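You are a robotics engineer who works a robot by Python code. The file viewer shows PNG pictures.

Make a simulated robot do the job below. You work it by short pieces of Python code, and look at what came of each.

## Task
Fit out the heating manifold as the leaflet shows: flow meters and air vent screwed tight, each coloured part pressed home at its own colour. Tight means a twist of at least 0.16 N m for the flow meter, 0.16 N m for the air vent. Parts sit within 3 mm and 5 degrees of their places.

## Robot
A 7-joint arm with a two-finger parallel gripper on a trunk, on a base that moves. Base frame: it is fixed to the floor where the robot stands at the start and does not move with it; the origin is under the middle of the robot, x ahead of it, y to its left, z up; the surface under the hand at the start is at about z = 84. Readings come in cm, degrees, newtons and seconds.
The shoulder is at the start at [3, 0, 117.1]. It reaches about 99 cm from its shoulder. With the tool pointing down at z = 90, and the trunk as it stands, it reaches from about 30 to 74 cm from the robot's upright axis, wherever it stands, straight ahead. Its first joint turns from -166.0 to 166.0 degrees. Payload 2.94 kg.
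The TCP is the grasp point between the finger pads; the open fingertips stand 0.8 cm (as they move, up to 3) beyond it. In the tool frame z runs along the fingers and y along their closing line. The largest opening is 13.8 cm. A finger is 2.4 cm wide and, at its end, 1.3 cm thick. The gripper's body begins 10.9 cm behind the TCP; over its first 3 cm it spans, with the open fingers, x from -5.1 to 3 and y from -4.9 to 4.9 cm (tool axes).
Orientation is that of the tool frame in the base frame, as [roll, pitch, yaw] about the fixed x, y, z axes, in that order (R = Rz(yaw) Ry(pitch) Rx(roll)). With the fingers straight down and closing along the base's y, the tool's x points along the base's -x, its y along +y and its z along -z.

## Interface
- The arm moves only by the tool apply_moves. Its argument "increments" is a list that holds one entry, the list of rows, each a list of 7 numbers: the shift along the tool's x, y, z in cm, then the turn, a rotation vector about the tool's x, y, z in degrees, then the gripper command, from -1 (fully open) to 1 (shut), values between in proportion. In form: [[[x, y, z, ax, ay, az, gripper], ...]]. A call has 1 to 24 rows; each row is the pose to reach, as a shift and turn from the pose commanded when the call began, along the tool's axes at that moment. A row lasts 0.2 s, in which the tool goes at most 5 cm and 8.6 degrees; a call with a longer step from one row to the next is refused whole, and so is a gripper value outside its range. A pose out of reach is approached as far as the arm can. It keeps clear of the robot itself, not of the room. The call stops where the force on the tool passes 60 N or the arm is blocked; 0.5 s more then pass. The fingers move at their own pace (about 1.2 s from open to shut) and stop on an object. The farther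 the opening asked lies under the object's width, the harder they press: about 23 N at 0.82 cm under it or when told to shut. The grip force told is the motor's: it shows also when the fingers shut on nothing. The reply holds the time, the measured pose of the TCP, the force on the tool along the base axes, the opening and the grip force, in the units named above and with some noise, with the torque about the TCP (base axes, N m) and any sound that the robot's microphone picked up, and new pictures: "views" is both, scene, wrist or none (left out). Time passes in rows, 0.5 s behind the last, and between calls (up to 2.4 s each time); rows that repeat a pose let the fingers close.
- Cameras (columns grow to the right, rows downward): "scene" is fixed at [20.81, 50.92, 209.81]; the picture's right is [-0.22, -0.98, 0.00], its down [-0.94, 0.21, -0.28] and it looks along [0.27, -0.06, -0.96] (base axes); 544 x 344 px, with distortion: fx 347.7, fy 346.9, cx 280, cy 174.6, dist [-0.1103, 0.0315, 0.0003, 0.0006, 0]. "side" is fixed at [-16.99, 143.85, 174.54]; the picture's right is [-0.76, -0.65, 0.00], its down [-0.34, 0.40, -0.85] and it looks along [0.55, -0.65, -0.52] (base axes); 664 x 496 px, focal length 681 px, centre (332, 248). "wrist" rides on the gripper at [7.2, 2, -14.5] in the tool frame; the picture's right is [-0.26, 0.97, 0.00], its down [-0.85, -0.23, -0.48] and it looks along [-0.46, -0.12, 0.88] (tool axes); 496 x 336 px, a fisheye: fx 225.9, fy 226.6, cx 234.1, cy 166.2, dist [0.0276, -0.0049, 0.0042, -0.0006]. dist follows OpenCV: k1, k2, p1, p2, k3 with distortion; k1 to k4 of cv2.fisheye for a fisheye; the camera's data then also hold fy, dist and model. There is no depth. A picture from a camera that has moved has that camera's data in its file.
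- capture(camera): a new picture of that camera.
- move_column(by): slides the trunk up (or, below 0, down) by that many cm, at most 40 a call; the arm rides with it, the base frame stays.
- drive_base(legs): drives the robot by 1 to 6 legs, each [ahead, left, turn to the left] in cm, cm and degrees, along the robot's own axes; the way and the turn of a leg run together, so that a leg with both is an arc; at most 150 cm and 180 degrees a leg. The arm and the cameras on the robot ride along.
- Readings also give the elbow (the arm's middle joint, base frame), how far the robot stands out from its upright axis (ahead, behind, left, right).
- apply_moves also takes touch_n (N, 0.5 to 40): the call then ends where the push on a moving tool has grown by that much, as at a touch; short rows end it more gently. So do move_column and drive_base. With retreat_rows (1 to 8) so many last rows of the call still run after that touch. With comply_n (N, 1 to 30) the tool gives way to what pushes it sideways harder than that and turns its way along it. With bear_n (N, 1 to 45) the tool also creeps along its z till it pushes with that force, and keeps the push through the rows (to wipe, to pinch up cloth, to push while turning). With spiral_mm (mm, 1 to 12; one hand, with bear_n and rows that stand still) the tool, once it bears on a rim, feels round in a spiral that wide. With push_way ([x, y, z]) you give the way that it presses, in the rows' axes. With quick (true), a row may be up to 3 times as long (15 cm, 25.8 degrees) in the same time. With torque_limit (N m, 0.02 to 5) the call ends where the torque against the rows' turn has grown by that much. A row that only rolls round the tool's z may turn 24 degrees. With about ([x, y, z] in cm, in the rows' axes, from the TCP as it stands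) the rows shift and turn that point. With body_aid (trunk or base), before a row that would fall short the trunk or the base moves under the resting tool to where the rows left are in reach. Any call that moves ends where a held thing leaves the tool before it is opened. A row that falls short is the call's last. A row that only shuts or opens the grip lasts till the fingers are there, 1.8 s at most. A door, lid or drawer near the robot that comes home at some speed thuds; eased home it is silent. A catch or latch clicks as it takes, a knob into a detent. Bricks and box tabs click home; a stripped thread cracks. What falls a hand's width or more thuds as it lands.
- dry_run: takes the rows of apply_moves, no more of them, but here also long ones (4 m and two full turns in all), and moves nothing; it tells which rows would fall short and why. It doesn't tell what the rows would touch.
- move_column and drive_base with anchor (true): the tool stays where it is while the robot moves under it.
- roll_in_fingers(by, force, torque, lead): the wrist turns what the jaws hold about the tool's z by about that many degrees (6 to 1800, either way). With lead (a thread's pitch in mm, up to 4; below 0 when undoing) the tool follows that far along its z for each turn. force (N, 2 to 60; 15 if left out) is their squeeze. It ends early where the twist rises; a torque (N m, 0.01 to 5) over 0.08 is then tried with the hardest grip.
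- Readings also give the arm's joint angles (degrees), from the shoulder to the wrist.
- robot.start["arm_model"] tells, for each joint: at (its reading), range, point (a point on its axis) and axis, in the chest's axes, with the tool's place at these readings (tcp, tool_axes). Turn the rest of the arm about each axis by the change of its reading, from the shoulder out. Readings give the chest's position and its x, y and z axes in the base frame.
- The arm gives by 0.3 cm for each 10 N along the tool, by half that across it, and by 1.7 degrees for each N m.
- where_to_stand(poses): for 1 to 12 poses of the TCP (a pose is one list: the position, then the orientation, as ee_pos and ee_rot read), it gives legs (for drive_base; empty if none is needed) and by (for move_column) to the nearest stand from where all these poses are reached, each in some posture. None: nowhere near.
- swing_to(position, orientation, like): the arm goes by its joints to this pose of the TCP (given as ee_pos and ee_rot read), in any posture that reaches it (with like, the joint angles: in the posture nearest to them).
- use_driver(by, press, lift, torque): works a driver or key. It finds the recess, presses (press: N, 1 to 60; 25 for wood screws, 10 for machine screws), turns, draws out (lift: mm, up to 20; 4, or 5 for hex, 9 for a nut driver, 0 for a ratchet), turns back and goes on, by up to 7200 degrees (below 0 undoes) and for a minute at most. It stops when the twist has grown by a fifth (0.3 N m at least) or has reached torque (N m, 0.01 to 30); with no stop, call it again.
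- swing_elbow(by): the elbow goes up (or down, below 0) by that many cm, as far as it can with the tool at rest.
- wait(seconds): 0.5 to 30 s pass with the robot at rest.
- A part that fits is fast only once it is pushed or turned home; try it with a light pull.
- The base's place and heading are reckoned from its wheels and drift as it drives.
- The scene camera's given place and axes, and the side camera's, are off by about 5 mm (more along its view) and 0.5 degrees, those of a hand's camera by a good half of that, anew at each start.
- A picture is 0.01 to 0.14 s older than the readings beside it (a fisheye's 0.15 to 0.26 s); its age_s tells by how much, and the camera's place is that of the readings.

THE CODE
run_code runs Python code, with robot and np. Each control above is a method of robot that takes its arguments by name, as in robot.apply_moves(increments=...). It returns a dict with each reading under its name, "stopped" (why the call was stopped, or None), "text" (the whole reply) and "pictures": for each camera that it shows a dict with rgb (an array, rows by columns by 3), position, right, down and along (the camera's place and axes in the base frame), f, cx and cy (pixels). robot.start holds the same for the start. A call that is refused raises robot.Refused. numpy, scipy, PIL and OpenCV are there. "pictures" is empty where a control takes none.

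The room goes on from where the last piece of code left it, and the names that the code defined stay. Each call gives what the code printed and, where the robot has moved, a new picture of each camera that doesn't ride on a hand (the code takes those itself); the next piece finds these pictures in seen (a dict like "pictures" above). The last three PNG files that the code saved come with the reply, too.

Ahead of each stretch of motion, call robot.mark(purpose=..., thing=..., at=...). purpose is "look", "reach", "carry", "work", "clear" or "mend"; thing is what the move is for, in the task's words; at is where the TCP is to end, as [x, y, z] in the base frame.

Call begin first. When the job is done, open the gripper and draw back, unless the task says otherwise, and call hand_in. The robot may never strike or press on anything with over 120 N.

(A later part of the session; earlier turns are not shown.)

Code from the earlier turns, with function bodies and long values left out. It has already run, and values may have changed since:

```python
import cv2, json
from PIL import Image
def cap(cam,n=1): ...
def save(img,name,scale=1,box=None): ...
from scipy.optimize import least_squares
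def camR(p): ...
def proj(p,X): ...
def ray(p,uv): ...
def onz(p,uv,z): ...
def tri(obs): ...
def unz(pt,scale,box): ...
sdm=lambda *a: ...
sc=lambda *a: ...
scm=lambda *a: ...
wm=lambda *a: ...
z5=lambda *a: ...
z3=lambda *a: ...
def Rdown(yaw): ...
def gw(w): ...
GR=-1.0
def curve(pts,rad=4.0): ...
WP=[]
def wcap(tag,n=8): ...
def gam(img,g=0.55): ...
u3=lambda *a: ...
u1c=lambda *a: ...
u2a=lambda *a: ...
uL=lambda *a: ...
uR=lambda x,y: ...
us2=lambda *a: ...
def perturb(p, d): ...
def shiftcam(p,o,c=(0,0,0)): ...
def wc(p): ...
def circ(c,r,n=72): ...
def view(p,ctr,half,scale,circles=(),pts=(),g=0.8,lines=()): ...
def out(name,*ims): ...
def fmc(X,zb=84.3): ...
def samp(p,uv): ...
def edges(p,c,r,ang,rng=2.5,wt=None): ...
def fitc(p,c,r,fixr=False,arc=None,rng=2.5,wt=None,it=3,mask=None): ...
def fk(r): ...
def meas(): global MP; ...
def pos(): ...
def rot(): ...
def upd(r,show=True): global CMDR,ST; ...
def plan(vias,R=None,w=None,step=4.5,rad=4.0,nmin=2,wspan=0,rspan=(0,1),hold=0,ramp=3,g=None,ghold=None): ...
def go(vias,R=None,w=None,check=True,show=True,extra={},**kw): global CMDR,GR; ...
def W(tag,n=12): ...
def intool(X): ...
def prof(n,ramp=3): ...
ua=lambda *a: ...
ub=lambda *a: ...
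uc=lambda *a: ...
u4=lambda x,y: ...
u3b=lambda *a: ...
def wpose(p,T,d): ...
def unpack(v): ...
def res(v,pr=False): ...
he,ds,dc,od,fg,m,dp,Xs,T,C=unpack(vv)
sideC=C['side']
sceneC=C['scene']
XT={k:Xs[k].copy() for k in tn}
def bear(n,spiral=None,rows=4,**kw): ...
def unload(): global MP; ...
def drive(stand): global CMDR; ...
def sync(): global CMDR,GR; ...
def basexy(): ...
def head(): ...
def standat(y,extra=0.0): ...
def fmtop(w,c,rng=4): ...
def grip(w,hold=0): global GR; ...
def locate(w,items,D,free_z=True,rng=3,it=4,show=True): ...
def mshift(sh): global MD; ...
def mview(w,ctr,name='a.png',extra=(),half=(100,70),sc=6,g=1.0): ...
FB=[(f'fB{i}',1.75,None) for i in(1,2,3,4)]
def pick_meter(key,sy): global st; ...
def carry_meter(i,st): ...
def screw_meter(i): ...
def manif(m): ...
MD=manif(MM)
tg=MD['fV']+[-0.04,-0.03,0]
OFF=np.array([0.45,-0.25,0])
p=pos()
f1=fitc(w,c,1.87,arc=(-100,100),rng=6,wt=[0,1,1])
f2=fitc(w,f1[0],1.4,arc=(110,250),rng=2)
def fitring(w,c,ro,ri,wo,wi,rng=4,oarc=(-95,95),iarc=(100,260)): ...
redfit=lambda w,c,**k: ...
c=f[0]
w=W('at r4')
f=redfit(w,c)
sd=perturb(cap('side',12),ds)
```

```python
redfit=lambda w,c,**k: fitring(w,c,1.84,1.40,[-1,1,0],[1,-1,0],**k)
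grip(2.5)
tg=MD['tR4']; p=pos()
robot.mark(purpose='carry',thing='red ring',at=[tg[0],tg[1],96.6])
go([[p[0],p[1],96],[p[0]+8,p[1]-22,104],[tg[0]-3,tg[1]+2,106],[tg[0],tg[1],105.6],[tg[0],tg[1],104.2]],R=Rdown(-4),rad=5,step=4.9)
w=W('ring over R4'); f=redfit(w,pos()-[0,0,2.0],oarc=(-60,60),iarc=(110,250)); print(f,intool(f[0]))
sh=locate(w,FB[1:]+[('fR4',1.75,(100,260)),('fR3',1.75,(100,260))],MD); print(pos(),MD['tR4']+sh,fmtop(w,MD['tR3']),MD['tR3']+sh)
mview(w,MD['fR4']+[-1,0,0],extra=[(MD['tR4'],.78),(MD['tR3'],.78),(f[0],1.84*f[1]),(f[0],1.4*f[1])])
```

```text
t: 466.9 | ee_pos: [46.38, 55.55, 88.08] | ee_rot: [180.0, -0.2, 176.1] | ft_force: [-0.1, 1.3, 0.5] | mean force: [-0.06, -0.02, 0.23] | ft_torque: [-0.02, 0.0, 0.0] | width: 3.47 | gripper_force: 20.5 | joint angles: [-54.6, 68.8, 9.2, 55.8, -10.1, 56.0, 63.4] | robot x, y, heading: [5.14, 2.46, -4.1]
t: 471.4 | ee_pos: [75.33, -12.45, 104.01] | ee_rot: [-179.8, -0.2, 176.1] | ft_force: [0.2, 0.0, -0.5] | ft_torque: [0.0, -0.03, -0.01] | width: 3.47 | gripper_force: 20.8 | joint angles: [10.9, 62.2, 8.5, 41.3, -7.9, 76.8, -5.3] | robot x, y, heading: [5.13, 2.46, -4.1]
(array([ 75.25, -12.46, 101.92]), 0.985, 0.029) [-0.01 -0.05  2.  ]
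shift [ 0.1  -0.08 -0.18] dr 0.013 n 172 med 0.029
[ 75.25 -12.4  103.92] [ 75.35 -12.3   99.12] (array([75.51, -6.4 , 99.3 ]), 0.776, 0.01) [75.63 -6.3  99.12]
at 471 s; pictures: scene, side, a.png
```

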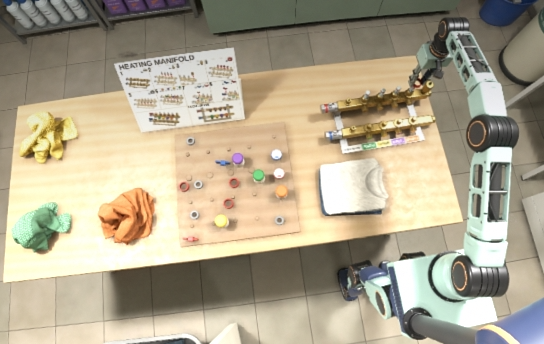

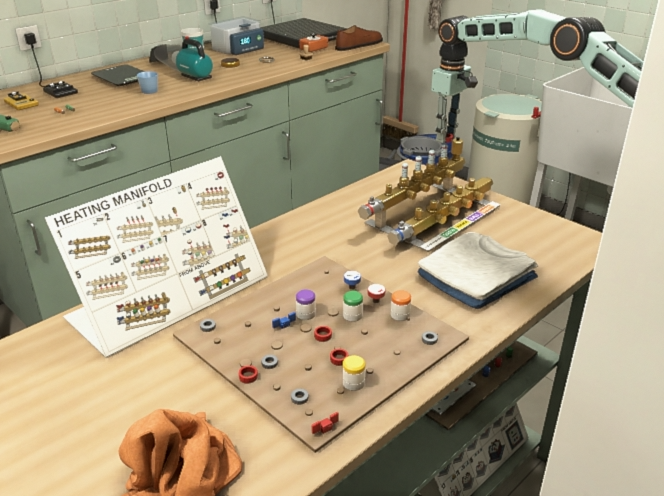

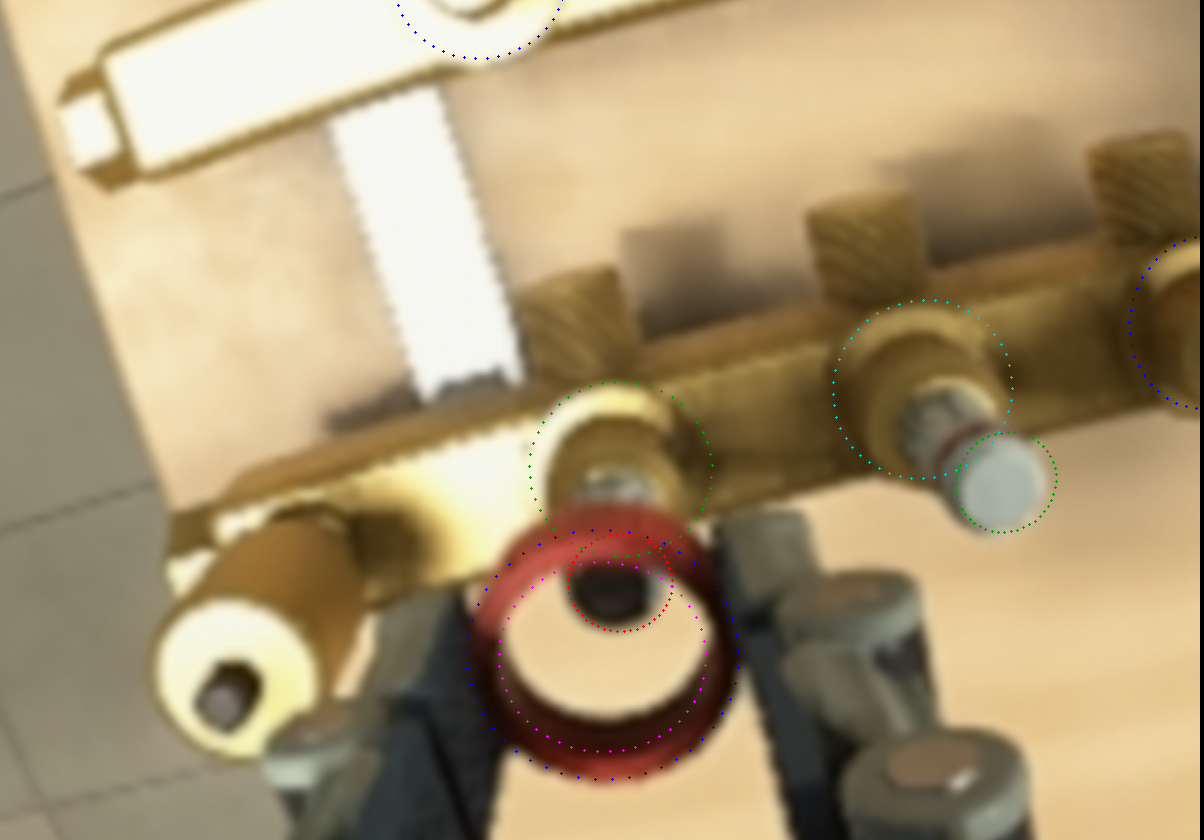

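```python
c=np.array([75.30,-12.33])
go([[*c,102.5],[*c,99.5]],R=Rdown(-4),step=1.4,rad=1)
w=W('ring round R4'); f=redfit(w,pos()-[0,0,2.0],oarc=[(-95,-45),(45,95)],iarc=(110,250)); print(f,intool(f[0]))
t=fmtop(w,[*c,99.3]); print(t,intool(t[0]))
sh=locate(w,FB[1:]+[('fR4',1.75,(120,240)),('fR3',1.75,(100,260))],MD); print(pos(),MD['tR4']+sh)
out('a.png',view(w,pos()-[0,0,2],(55,50),9,[(f[0],1.84*f[1]),(f[0],1.4*f[1]),t[:2],(MD['fR4']+sh,1.75)],g=.7))
```

```text
t: 472.7 | ee_pos: [75.24, -12.13, 99.53] | ee_rot: [-179.8, -0.1, 176.1] | ft_force: [-0.4, 0.1, 0.1] | ft_torque: [0.02, 0.01, 0.0] | width: 3.47 | gripper_force: 21.3 | joint angles: [10.8, 64.8, 8.2, 43.6, -7.9, 72.0, -5.0] | robot x, y, heading: [5.13, 2.46, -4.1]
(array([ 75.25, -12.19,  97.49]), 0.967, 0.018) [-0.   -0.03  2.  ]
(array([ 75.1, -12.1,  99.3]), 0.809, 0.019) [0.16 0.04 0.19]
shift [ 0.01  0.09 -0.06] dr 0.018 n 144 med 0.033
[ 75.25 -12.16  99.49] [ 75.26 -12.12  99.24]
at 473 s; pictures: scene, side, a.png
```

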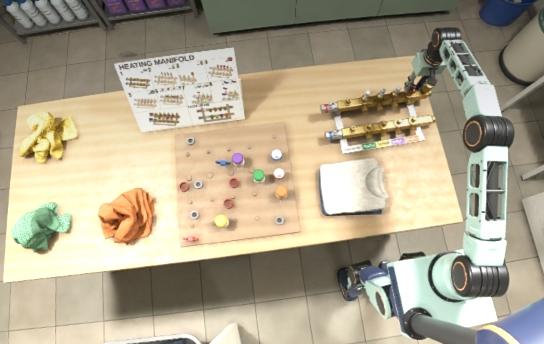

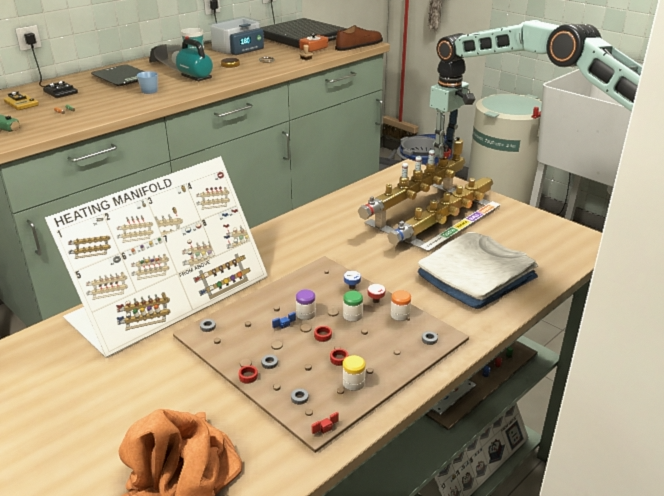

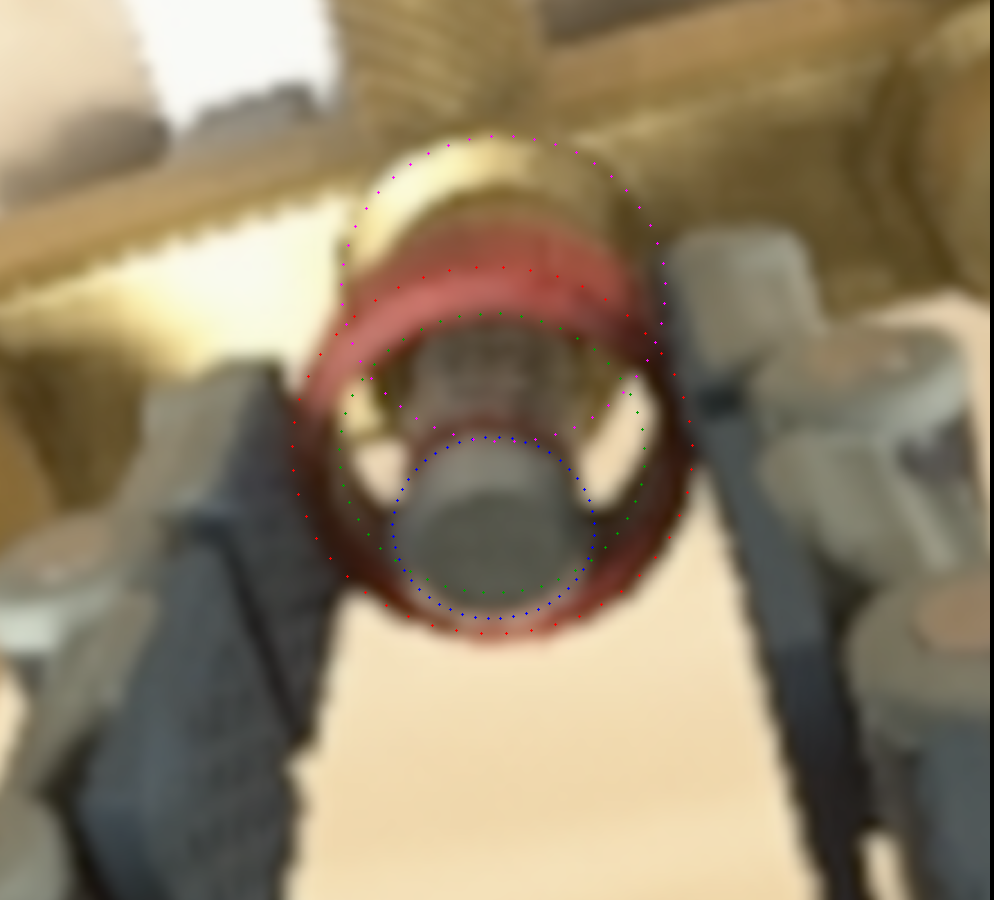

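```python
c=pos()[:2]+[-0.03,0.02]
r=go([[*c,96.45]],R=Rdown(-4),step=0.45,extra=dict(touch_n=6)); print(pos())
w=W('ring on R4'); sd=perturb(cap('side',12),ds)
out('a.png',view(w,pos()-[0,0,2],(55,50),8,[(pos()-[0,0,2],1.84),(MD['fR4']+sh,1.75)],g=.7),view(sd,MD['fR4']+[-0.4,0,2],(22,26),14))
```

```text
t: 475.1 | ee_pos: [75.29, -12.15, 96.52] | ee_rot: [-179.9, -0.1, 176.1] | ft_force: [-0.3, -0.6, 0.6] | ft_torque: [0.01, 0.03, 0.01] | width: 3.47 | gripper_force: 20.8 | joint angles: [10.8, 66.8, 8.0, 44.7, -8.0, 68.9, -4.9] | robot x, y, heading: [5.14, 2.46, -4.1]
[ 75.19 -12.2   96.53]
at 475 s; pictures: scene, side, a.png
```

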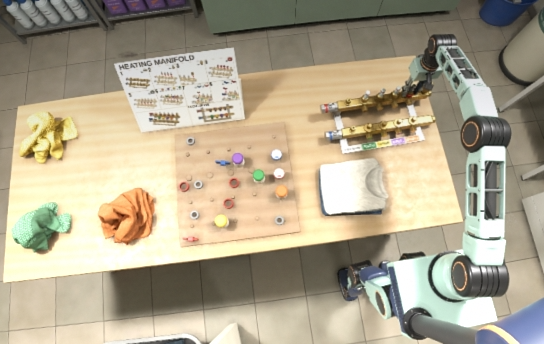

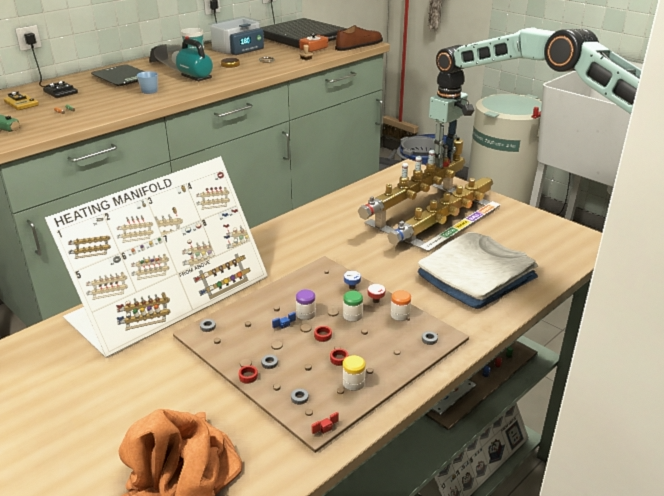

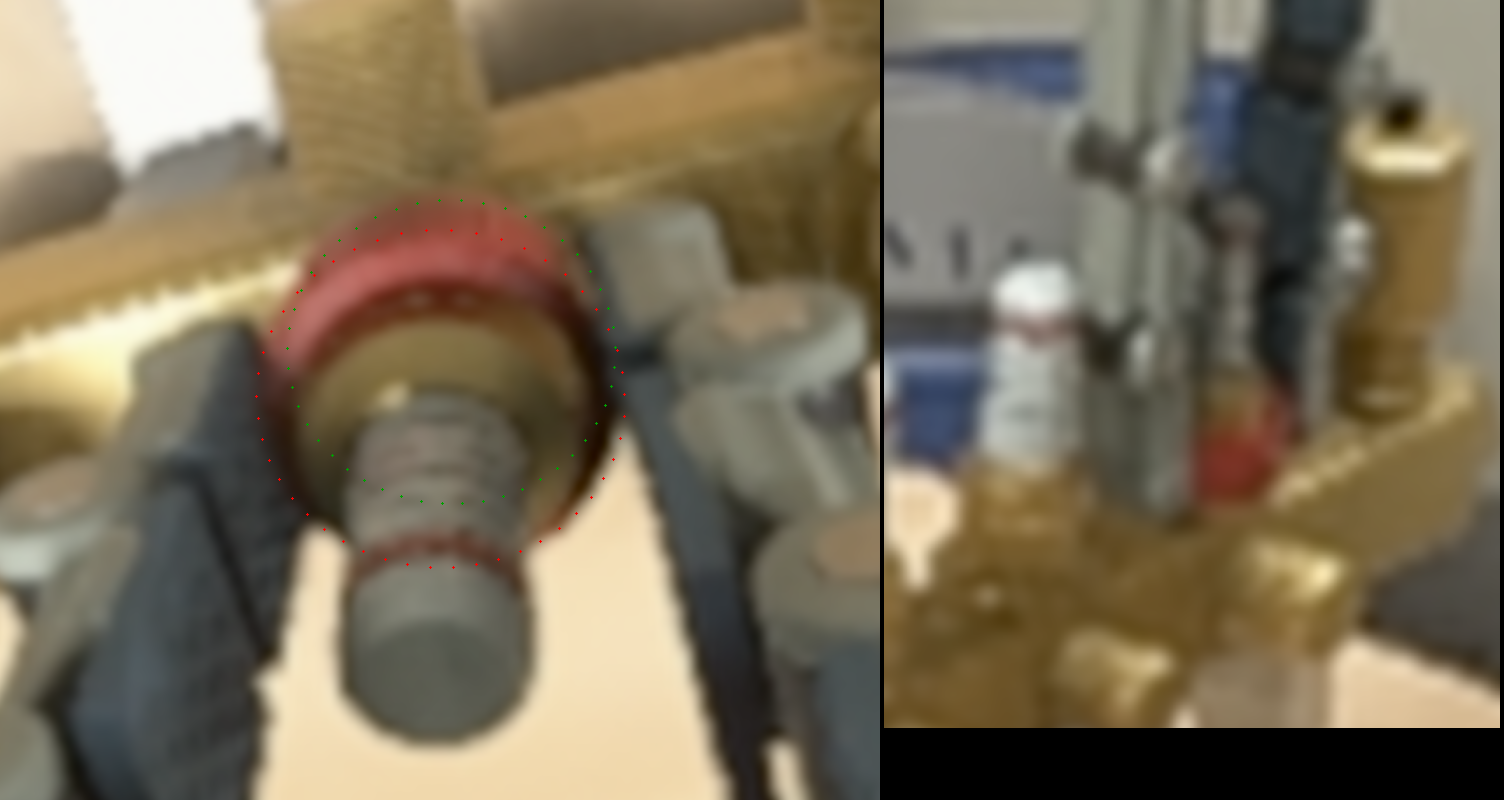

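```python
robot.mark(purpose='work',thing='red ring',at=[*c,96.3])
r=bear(16,rows=7); print(r['text']); print(pos())
w=W('ring pressed'); f=redfit(w,pos()-[0,0,2.0],oarc=[(-95,-45),(45,95)],iarc=(110,250)); print(f,intool(f[0]))
sd=perturb(cap('side',12),ds)
out('a.png',view(w,pos()-[0,0,2],(55,50),8,[(pos()-[0,0,2],1.84),(MD['fR4']+sh,1.75)],g=.7),view(sd,MD['fR4']+[-0.4,0,2],(22,26),14))
```

```text
t: 476.7 | ee_pos: [75.31, -12.17, 96.47] | ee_rot: [-179.7, 0.3, 175.9] | ft_force: [-2.1, 1.1, 16.1] | mean force: [-2.12, 0.58, 12.91] | ft_torque: [-0.05, 0.06, -0.1] | width: 3.45 | gripper_force: 21.1 | joint angles: [10.7, 67.1, 7.8, 44.4, -8.0, 68.7, -4.7] | robot x, y, heading: [5.13, 2.46, -4.1]
t: 476.7
ee_pos: [75.31, -12.17, 96.47]
ee_rot: [-179.7, 0.3, 175.9]
ft_force: [-2.1, 1.1, 16.1]
mean force: [-2.12, 0.58, 12.91]
ft_torque: [-0.05, 0.06, -0.1]
width: 3.45
gripper_force: 21.1
joint angles: [10.7, 67.1, 7.8, 44.4, -8.0, 68.7, -4.7]
elbow: [41.87, -6.04, 133.09]
joints allow a turn about the tool's z of: [190.0, -180.0]
trunk travel left (down, up): [-44.1, 1.3]
robot x, y, heading: [5.13, 2.46, -4.1]
stands out: [75.7, 28.3, 28.3, 28.3]
chest position: [5.39, 2.17, 122.1]
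chest axes: [[0.9974, -0.0716, 0.0021], [0.0716, 0.9974, -0.0003], [-0.0021, 0.0005, 1.0]]
stops so far: 2
[ 75.26 -12.22  96.43]
(array([ 75.37, -12.23,  94.43]), 1.024, 0.016) [-0.1   0.01  2.  ]
at 477 s; pictures: scene, side, a.png
```

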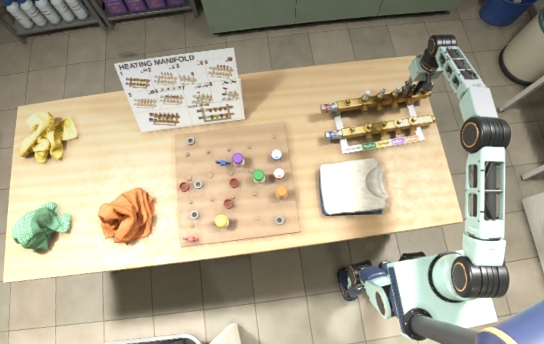

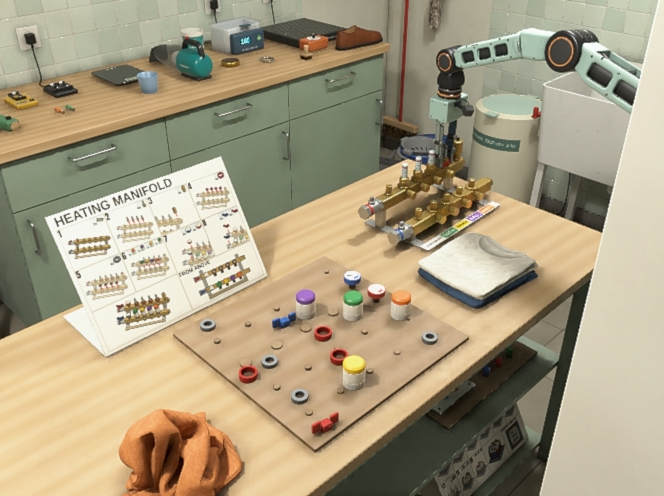

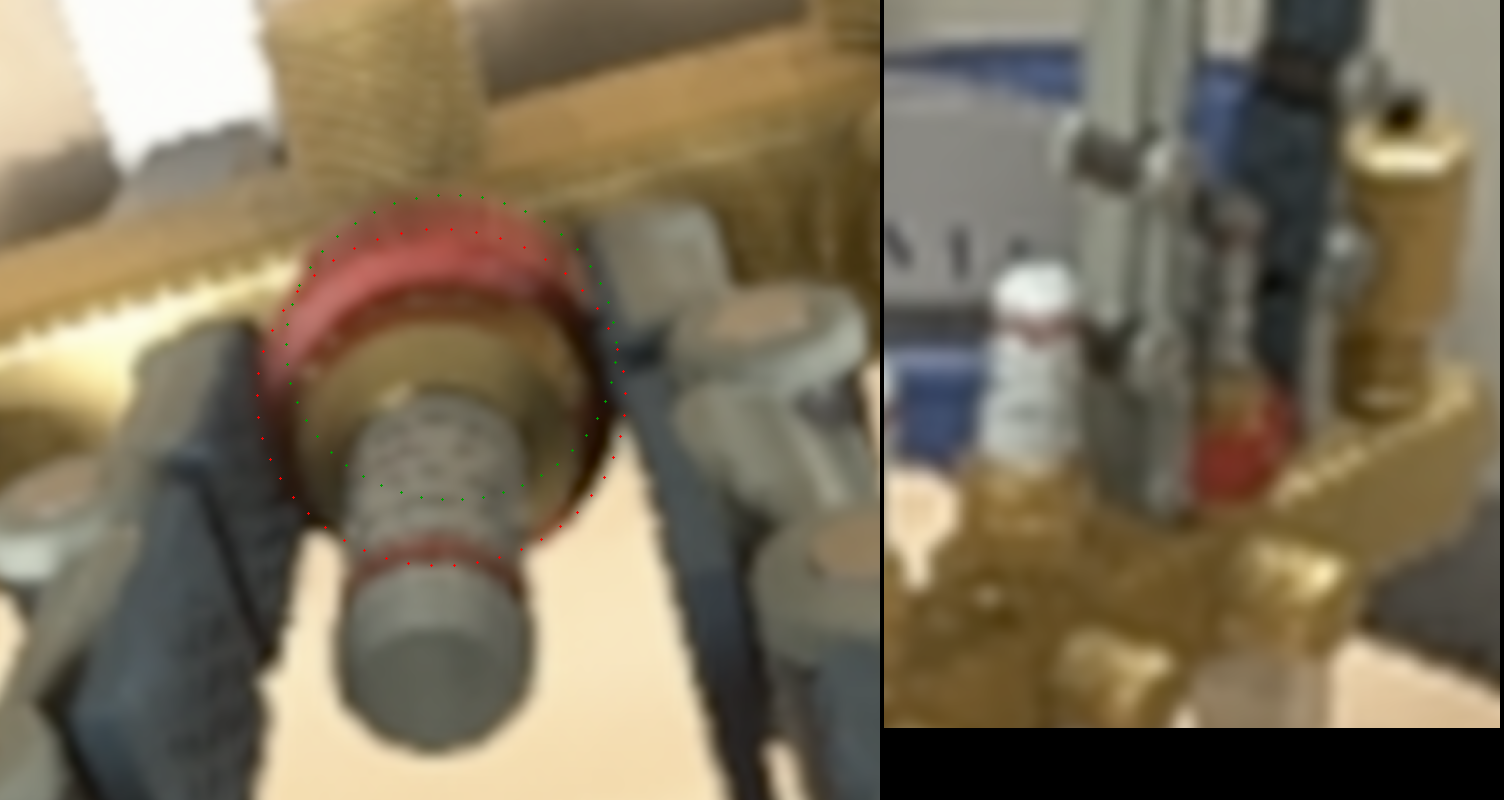

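```python
def lift(dz,n=4,hold=2,**kw):
    rows=[[0,0,-float(dz*u),0,0,0,GR] for u in np.arange(1,n+1)/n]; rows+=[rows[-1]]*hold
    return upd(robot.apply_moves(increments=[rows],views='none',**kw))
r=lift(0.75); print(pos())
```

```text
t: 478.0 | ee_pos: [75.33, -12.18, 96.47] | ee_rot: [-179.7, -0.1, 176.1] | ft_force: [-0.6, -0.9, 3.2] | mean force: [-0.49, -0.19, 3.49] | ft_torque: [-0.05, 0.01, -0.02] | width: 3.45 | gripper_force: 21.2 | joint angles: [10.7, 66.9, 7.8, 44.6, -8.0, 68.8, -4.9] | robot x, y, heading: [5.14, 2.46, -4.1]
[ 75.3  -12.17  96.44]
at 478 s; pictures: scene, side
```

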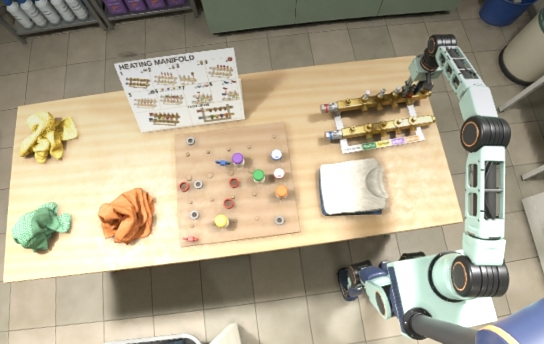

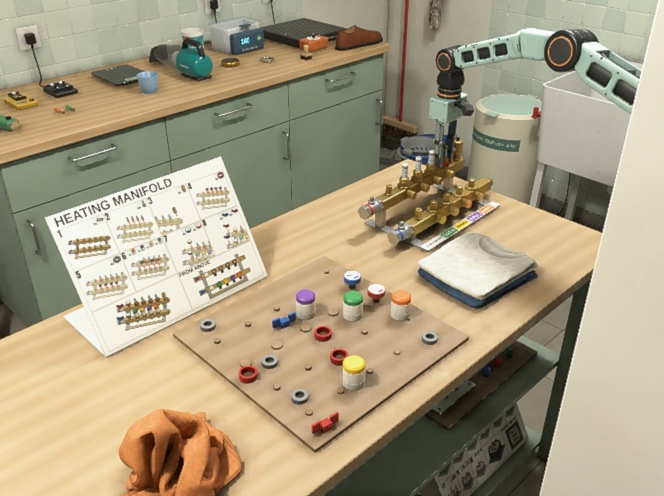

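```python
r=lift(0.42,n=2); print(pos())
```

```text
t: 478.9 | ee_pos: [75.33, -12.2, 96.59] | ee_rot: [-179.8, -0.1, 176.1] | ft_force: [0.9, 0.0, -0.6] | mean force: [0.7, -0.34, -0.42] | ft_torque: [-0.04, -0.03, -0.03] | width: 3.45 | gripper_force: 20.4 | joint angles: [10.7, 66.6, 7.9, 44.7, -7.9, 69.0, -4.9] | robot x, y, heading: [5.14, 2.46, -4.1]
[ 75.33 -12.22  96.65]
at 479 s; pictures: scene, side
```

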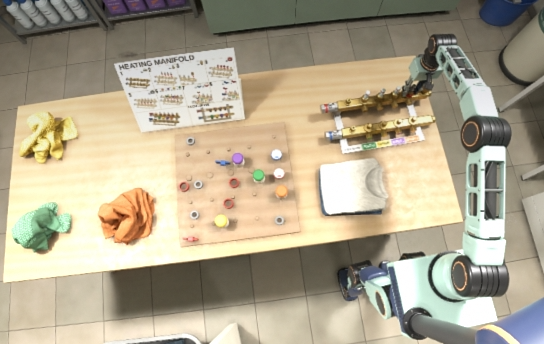

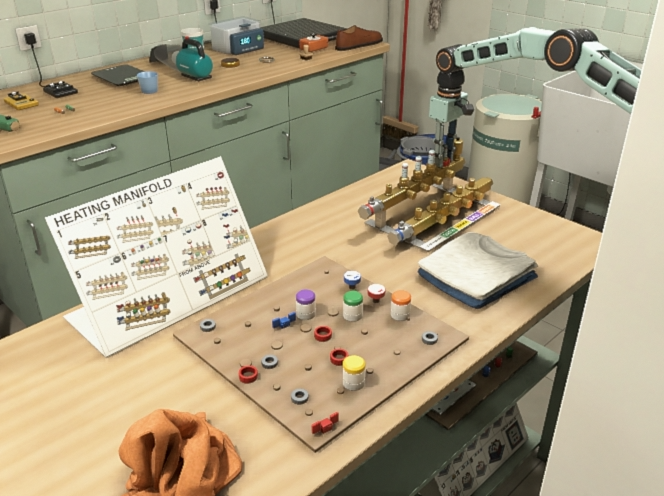

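```python
r=lift(0.5,n=2); print(pos())
if r['mean force'][2]>-1.5:
    r=bear(30,rows=10); print(pos())
    w=W('ring pressed'); f=redfit(w,pos()-[0,0,2.0],oarc=[(-95,-45),(45,95)],iarc=(110,250)); print(f,intool(f[0]))
    sd=perturb(cap('side',12),ds)
    out('a.png',view(w,pos()-[0,0,2],(55,50),8,[(pos()-[0,0,2],1.84),(MD['fR4']+sh,1.75)],g=.7),view(sd,MD['fR4']+[-0.4,0,2],(22,26),14))
```

```text
t: 479.8 | ee_pos: [75.42, -12.19, 97.08] | ee_rot: [-179.9, 0.0, 175.9] | ft_force: [-0.4, -1.1, -0.1] | mean force: [0.35, -0.53, 0.34] | ft_torque: [0.04, 0.0, -0.01] | width: 3.45 | gripper_force: 20.8 | joint angles: [10.7, 66.3, 7.9, 44.5, -7.9, 69.6, -4.9] | robot x, y, heading: [5.14, 2.46, -4.1]
[ 75.36 -12.17  97.09]
t: 482.0 | ee_pos: [75.39, -12.08, 96.38] | ee_rot: [-179.4, 0.4, 175.8] | ft_force: [-5.2, 1.5, 30.0] | mean force: [-3.26, 0.95, 20.58] | ft_torque: [-0.29, 0.2, -0.16] | width: 3.45 | gripper_force: 20.4 | joint angles: [10.3, 67.5, 7.5, 43.9, -8.0, 68.8, -4.5] | robot x, y, heading: [5.13, 2.46, -4.1]
[ 75.31 -12.11  96.42]
(array([ 75.42, -12.13,  94.42]), 1.019, 0.018) [-0.1   0.01  2.  ]
at 482 s; pictures: scene, side, a.png
```

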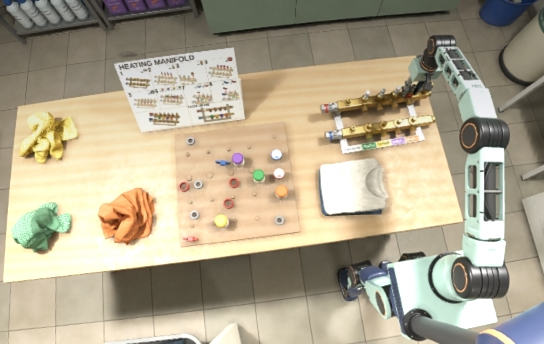

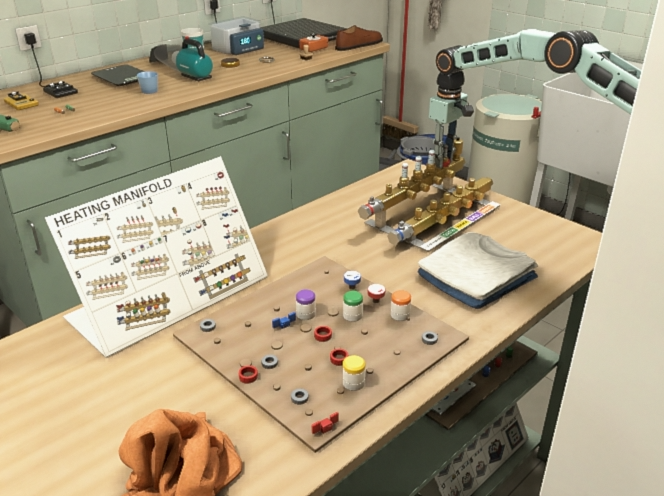

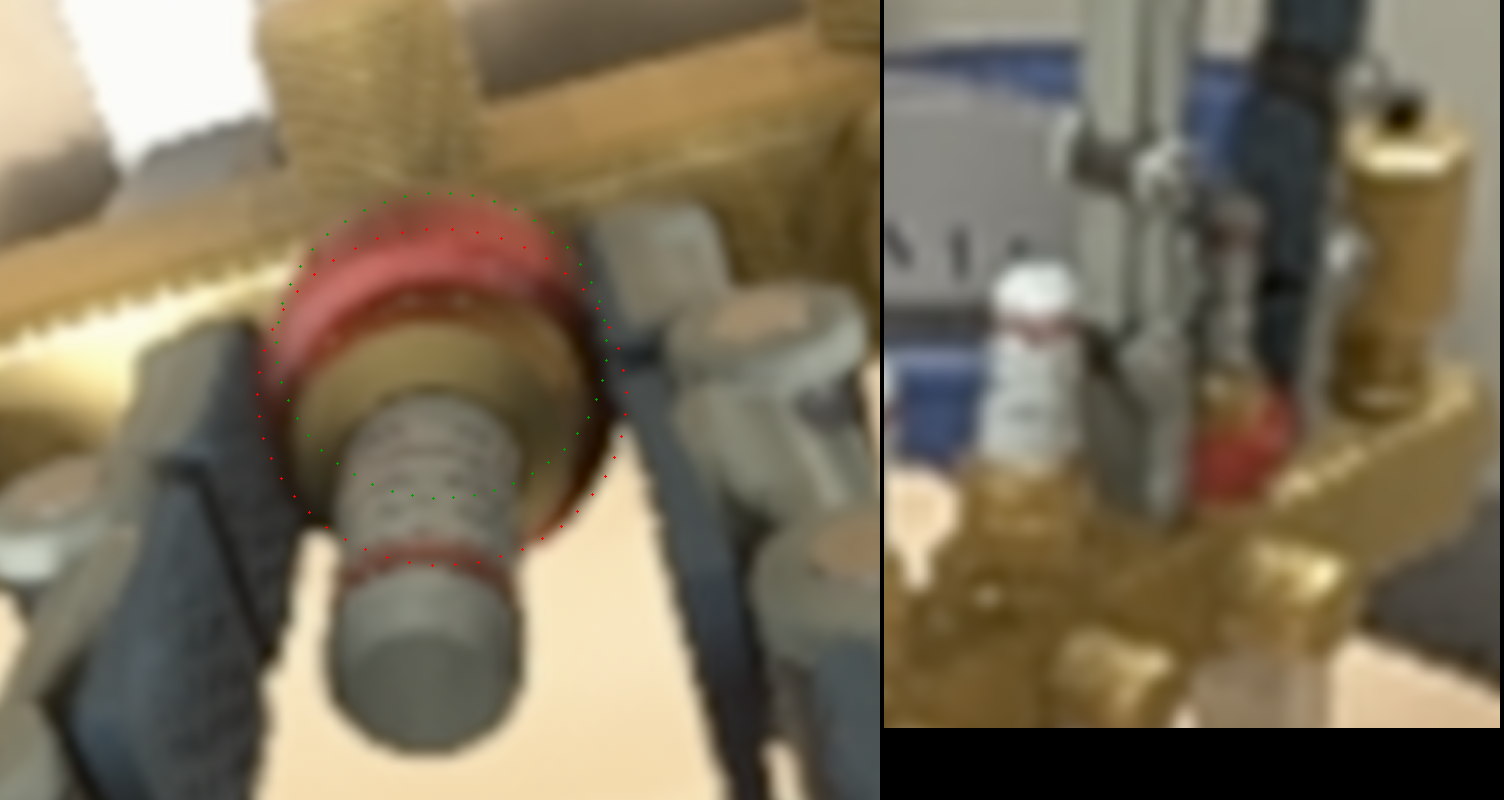

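```python
r=lift(2.15,n=6); print(pos())
```

```text
t: 483.7 | ee_pos: [75.38, -12.2, 96.68] | ee_rot: [179.9, -0.1, 176.1] | ft_force: [0.9, -0.3, -0.1] | mean force: [-0.4, -0.2, 0.23] | ft_torque: [0.0, 0.02, 0.02] | width: 3.45 | gripper_force: 20.0 | joint angles: [10.7, 66.8, 7.8, 44.2, -7.7, 69.5, -5.1] | robot x, y, heading: [5.14, 2.46, -4.1]
[ 75.38 -12.22  96.69]
at 484 s; pictures: scene, side
```

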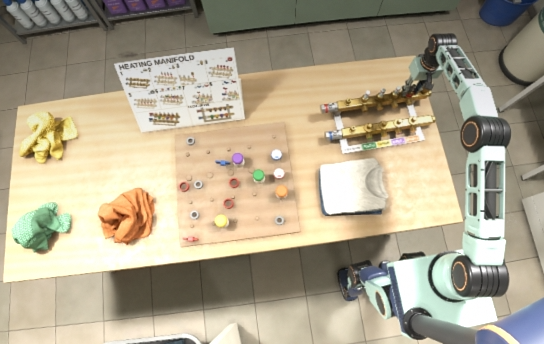

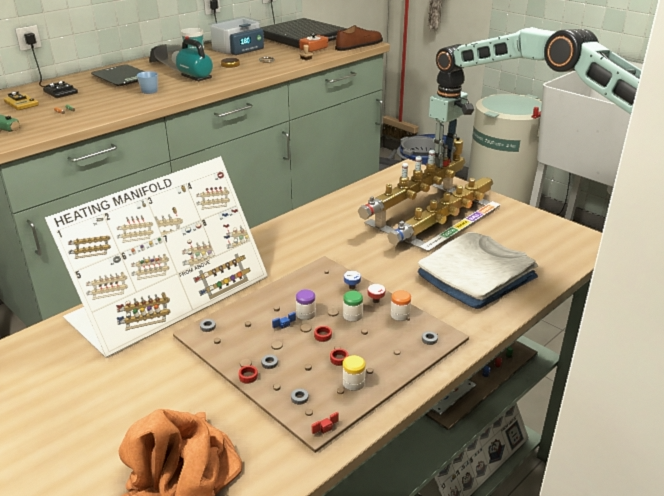

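```python
print([(i,p['tag']) for i,p in enumerate(WP)])
cs=[np.float32([45,217]),np.float32([221,156]),np.float32([267.5,277]),np.float32([106.5,356])]
sb=lambda *a: unz(a,7,(105,40))
L=np.array([tri([(sideC,a),(sceneC,b)])[0] for a,b in zip(cs,[sb(65,163),sb(902,55),sb(980,550),sb(255,645)])]); print(L)
def leaf(w,off,nx=1500,ny=1060):
    u,v=np.meshgrid(np.linspace(0,1,nx),np.linspace(0,1,ny)); u=u[...,None]; v=v[...,None]
    X=(1-v)*((1-u)*L[0]+u*L[1])+v*((1-u)*L[3]+u*L[2])+off
    q=proj(w,X.reshape(-1,3)).reshape(ny,nx,2).astype(np.float32)
    return cv2.remap(w['rgb'],q[...,0],q[...,1],cv2.INTER_LANCZOS4)
for nm,tag in zip('abc',['hover vent','hover fm1','stand1']):
    p=[p for p in WP if p['tag']==tag][-1]; Image.fromarray(leaf(wc(p),0)).save(nm+'.png')
```

```text
[(0, 'start'), (1, 'stand1'), (2, 'hover fm4'), (3, 'hover fm4'), (4, 'at fm4'), (5, 'at fm4'), (6, 'grip fm4'), (7, 'hover sR1'), (8, 'hover sR1'), (9, 'above sR1'), (10, 'on sR1'), (11, 'on sR1'), (12, 'recentred'), (13, 'recentred'), (14, 'rolled'), (15, 'hover fm3'), (16, 'hover fm3'), (17, 'at fm3'), (18, 'hover sR2'), (19, 'above sR2'), (20, 'rolled'), (21, 'hover fm2'), (22, 'at fm2'), (23, 'hover sR3'), (24, 'above sR3'), (25, 'rolled'), (26, 'hover fm1'), (27, 'at fm1'), (28, 'hover sR4'), (29, 'above sR4'), (30, 'rolled'), (31, 'hover vent'), (32, 'at vent'), (33, 'grip vent'), (34, 'hover sV'), (35, 'above sV'), (36, 'on sV'), (37, 'on sV'), (38, 'vent rolled'), (39, 'hover r4'), (40, 'at r4'), (41, 'ring over R4'), (42, 'ring round R4'), (43, 'ring on R4'), (44, 'ring pressed'), (45, 'ring pressed')]
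[[100.91  92.21 110.52]
 [ 96.84  50.37 110.5 ]
 [ 82.44  51.68  83.69]
 [ 85.85  93.7   84.55]]
at 484 s; pictures: a.png, b.png, c.png
```

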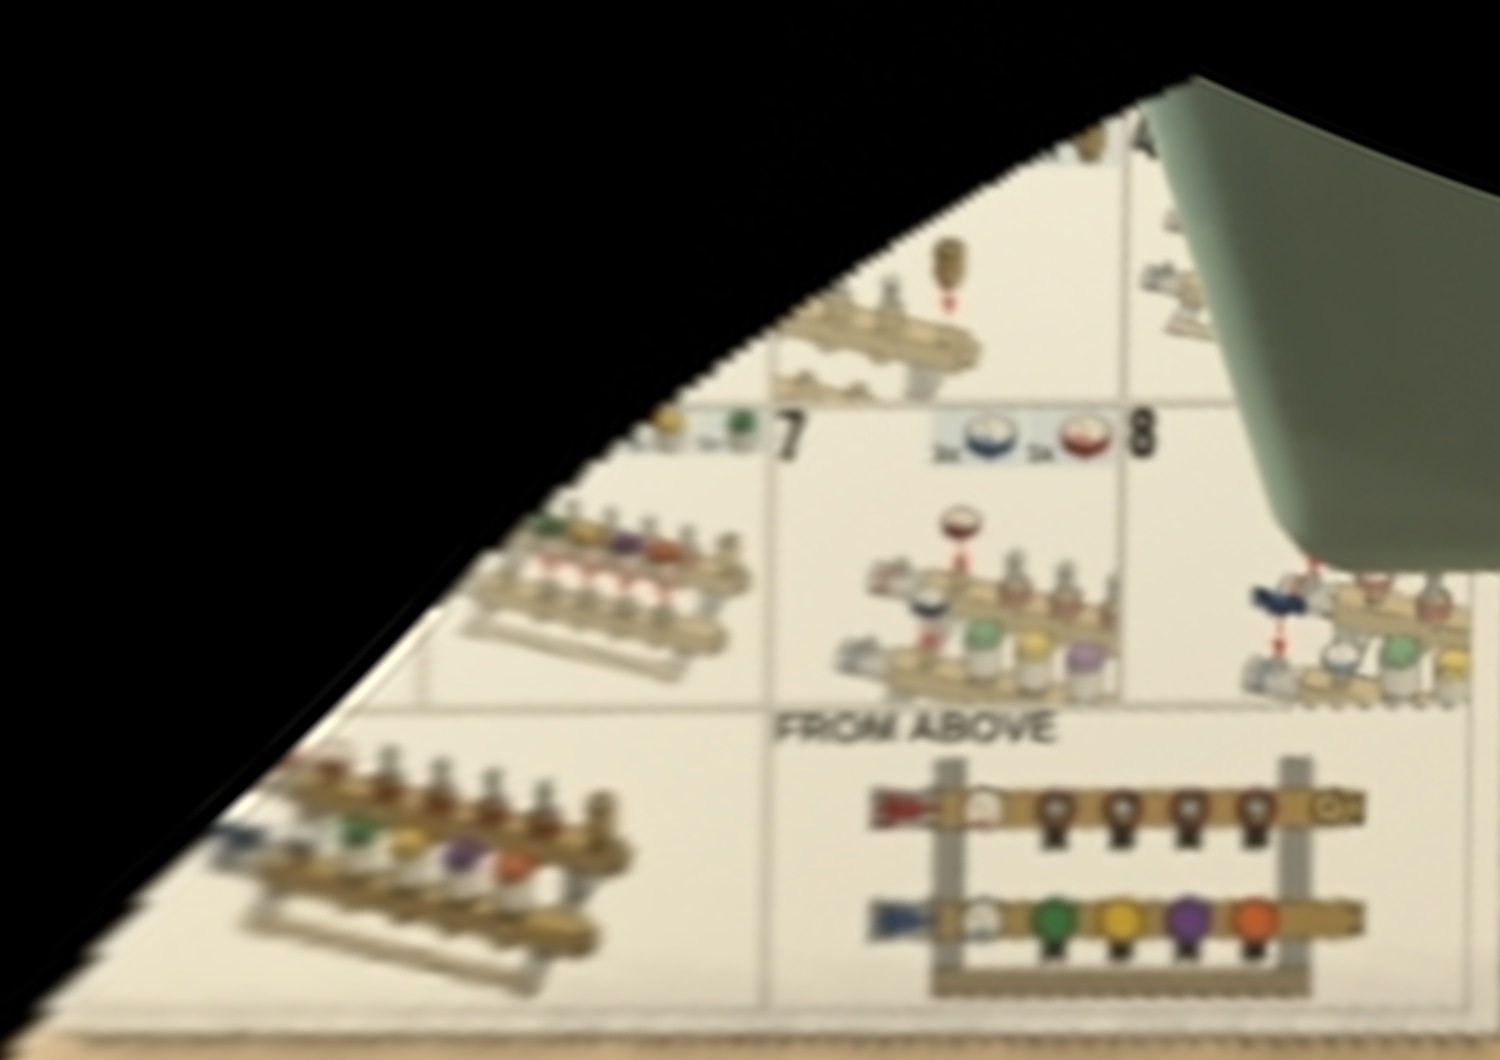

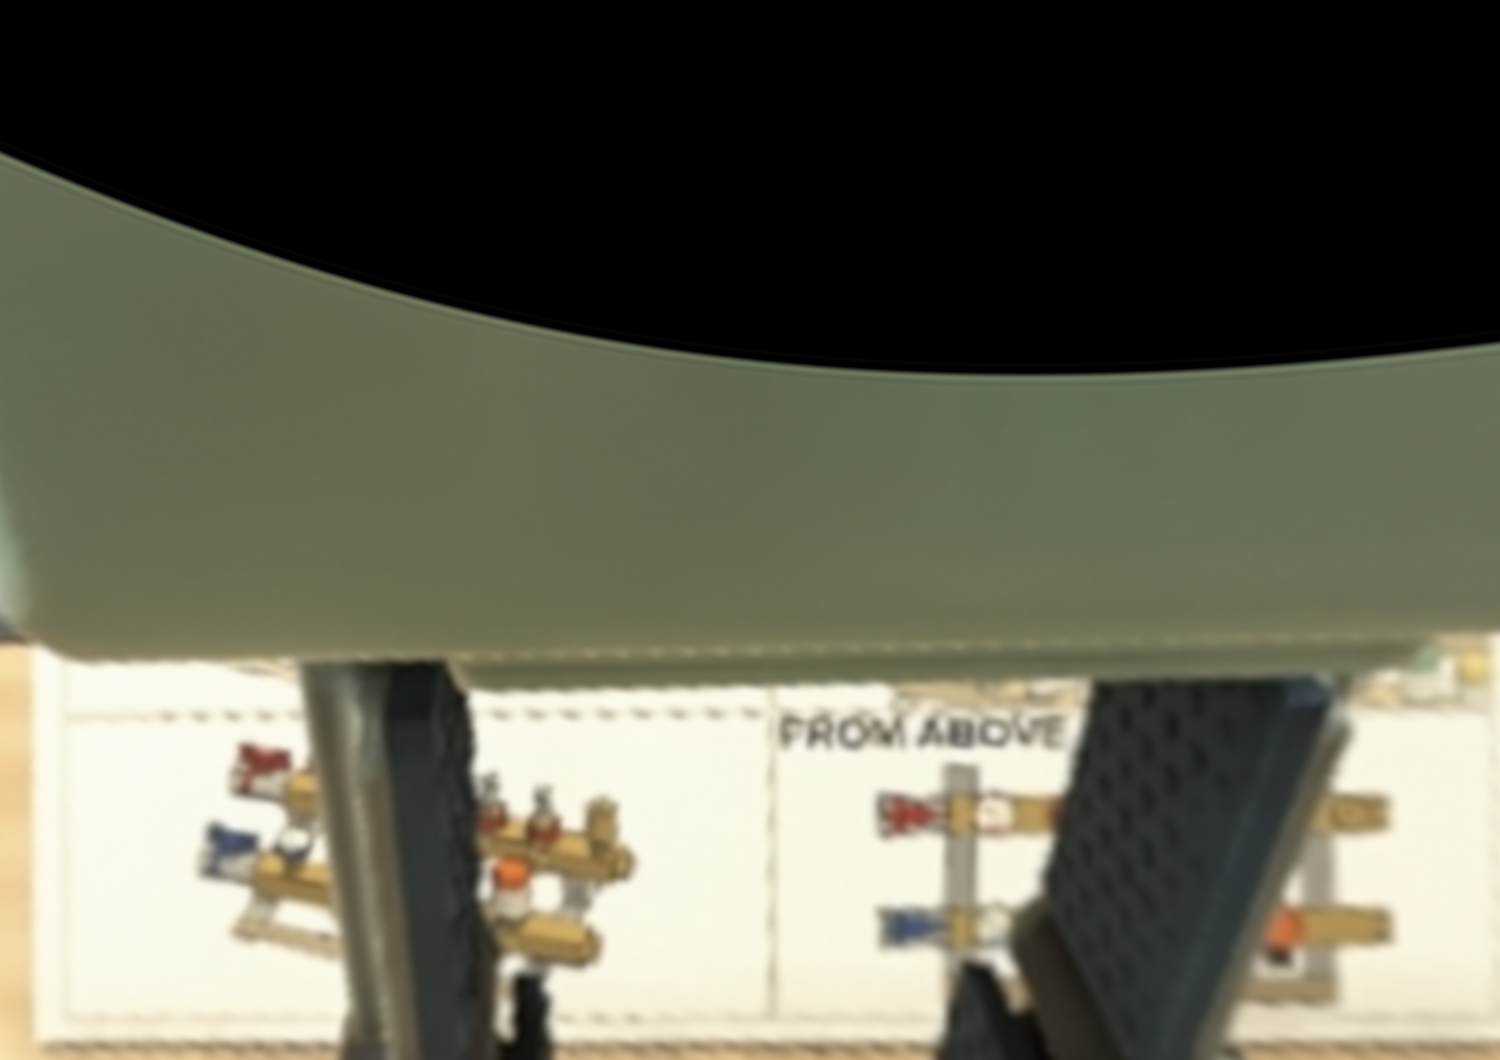

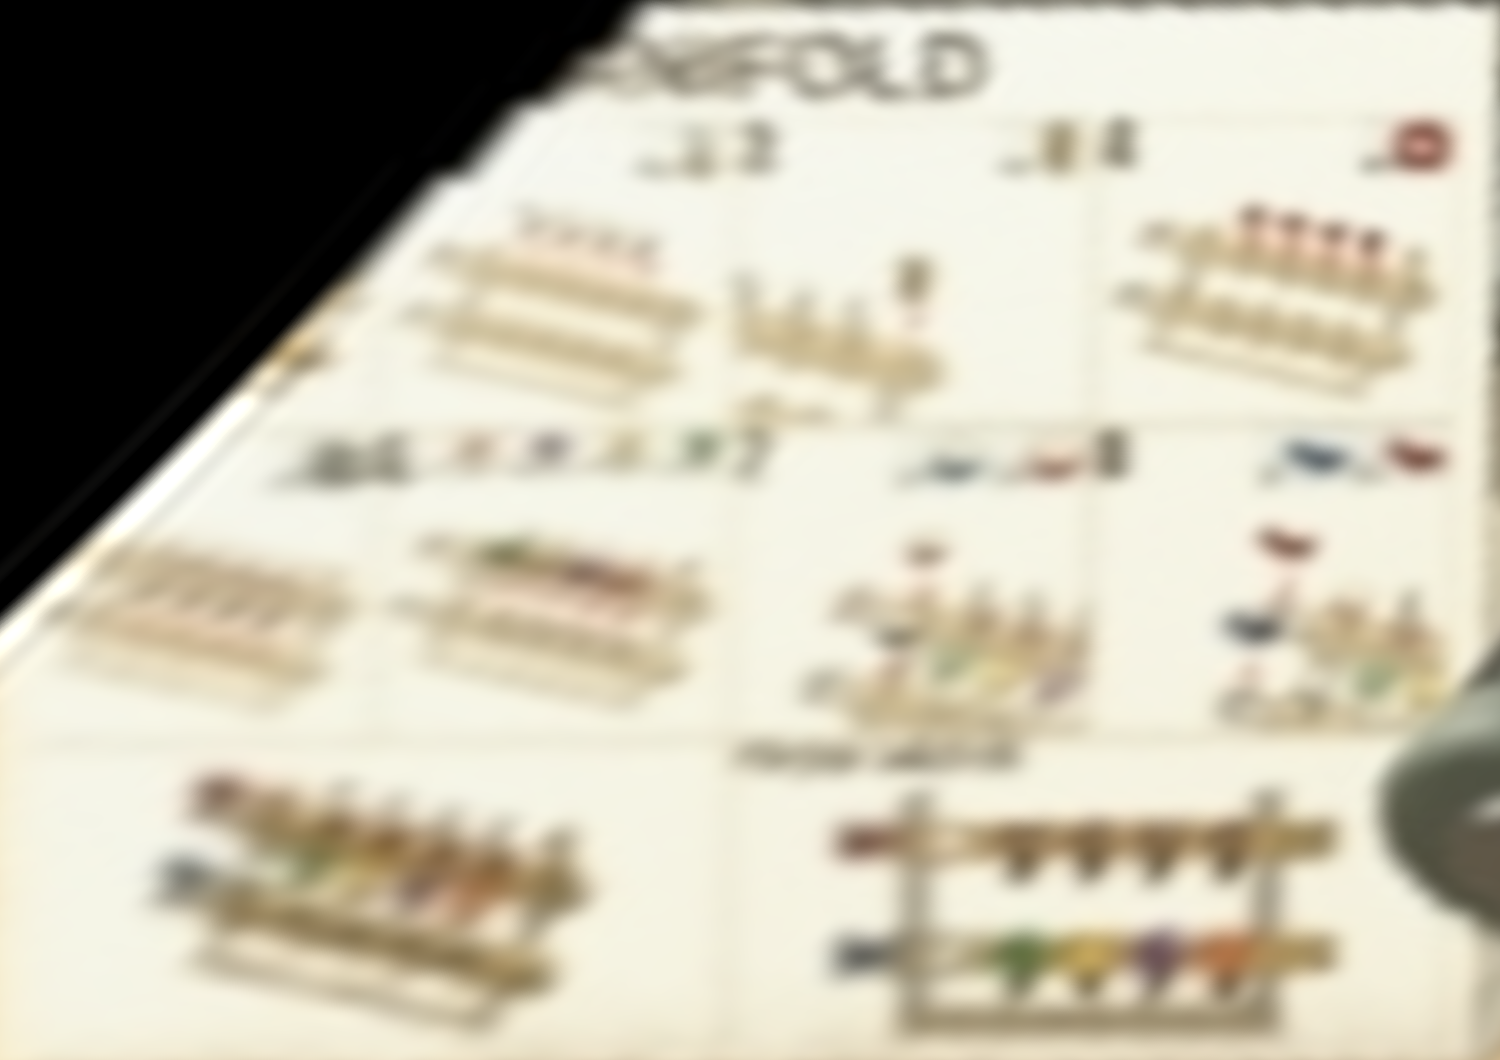

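```python
p=pos()
go([[p[0],p[1],96.3]],R=Rdown(-4),nmin=2)
def leave(w,thing):
    robot.mark(purpose='clear',thing=thing,at=[*pos()[:2],104])
    return grip(w)
leave(5.0,'red ring')
OFF=np.array([0.9,-0.1,0])
c=XT['r3']+OFF; st=standat(11,0.6); d=np.r_[st-basexy(),0]; p=pos(); h=np.array([c[0],c[1],95.5])-d
robot.mark(purpose='reach',thing='red ring',at=[c[0],c[1],88.05])
go([[p[0],p[1],104.5],[66,2,105.5],[h[0]+2,h[1]-6,99],h],R=Rdown(-4),rad=3.5,step=4.9)
drive(st); print(basexy())
w=W('hover r3'); f=redfit(w,[c[0],c[1],86.06],rng=7); print(f,pos())
sd=perturb(cap('side',12),ds)
out('a.png',view(w,c,(60,50),7,[(f[0],1.84*f[1]),(f[0],1.4*f[1])]),view(sd,MD['fR4']+[-0.4,0,2],(22,24),14))
```

```text
t: 484.2 | ee_pos: [75.35, -12.17, 96.48] | ee_rot: [179.9, -0.1, 176.1] | ft_force: [-1.3, -0.2, 2.2] | ft_torque: [-0.02, 0.03, 0.01] | width: 3.45 | gripper_force: 20.9 | joint angles: [10.7, 67.1, 7.8, 44.2, -7.7, 69.2, -5.0] | robot x, y, heading: [5.14, 2.46, -4.1]
t: 485.0 | ee_pos: [75.27, -12.19, 96.32] | ee_rot: [179.9, -0.1, 176.1] | ft_force: [0.1, -0.1, -0.1] | mean force: [-0.25, 0.02, 1.07] | ft_torque: [-0.01, 0.0, 0.01] | width: 4.96 | gripper_force: 0.0 | joint angles: [10.7, 67.1, 7.8, 44.5, -7.7, 68.9, -5.0] | robot x, y, heading: [5.14, 2.46, -4.1]
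t: 489.4 | ee_pos: [49.56, 55.33, 95.63] | ee_rot: [-180.0, -0.1, 176.1] | ft_force: [0.4, 0.0, -1.3] | ft_torque: [-0.03, 0.06, -0.01] | width: 4.96 | gripper_force: 0.0 | joint angles: [-53.0, 65.3, 8.5, 49.3, -8.4, 65.9, 59.9] | robot x, y, heading: [5.13, 2.46, -4.1]
t: 491.1 | ee_pos: [50.21, 64.0, 95.52] | ee_rot: [-180.0, -0.1, 176.1] | ft_force: [0.3, 0.0, -0.2] | ft_torque: [0.01, -0.01, 0.01] | width: 4.96 | gripper_force: 0.1 | joint angles: [-53.0, 65.3, 8.5, 49.4, -8.4, 65.9, 59.9] | robot x, y, heading: [6.02, 10.87, -4.3]
[ 6.1  10.95]
(array([50.05, 64.02, 86.06]), 0.993, 0.011) [50.2  63.95 95.55]
at 491 s; pictures: scene, side, a.png
```

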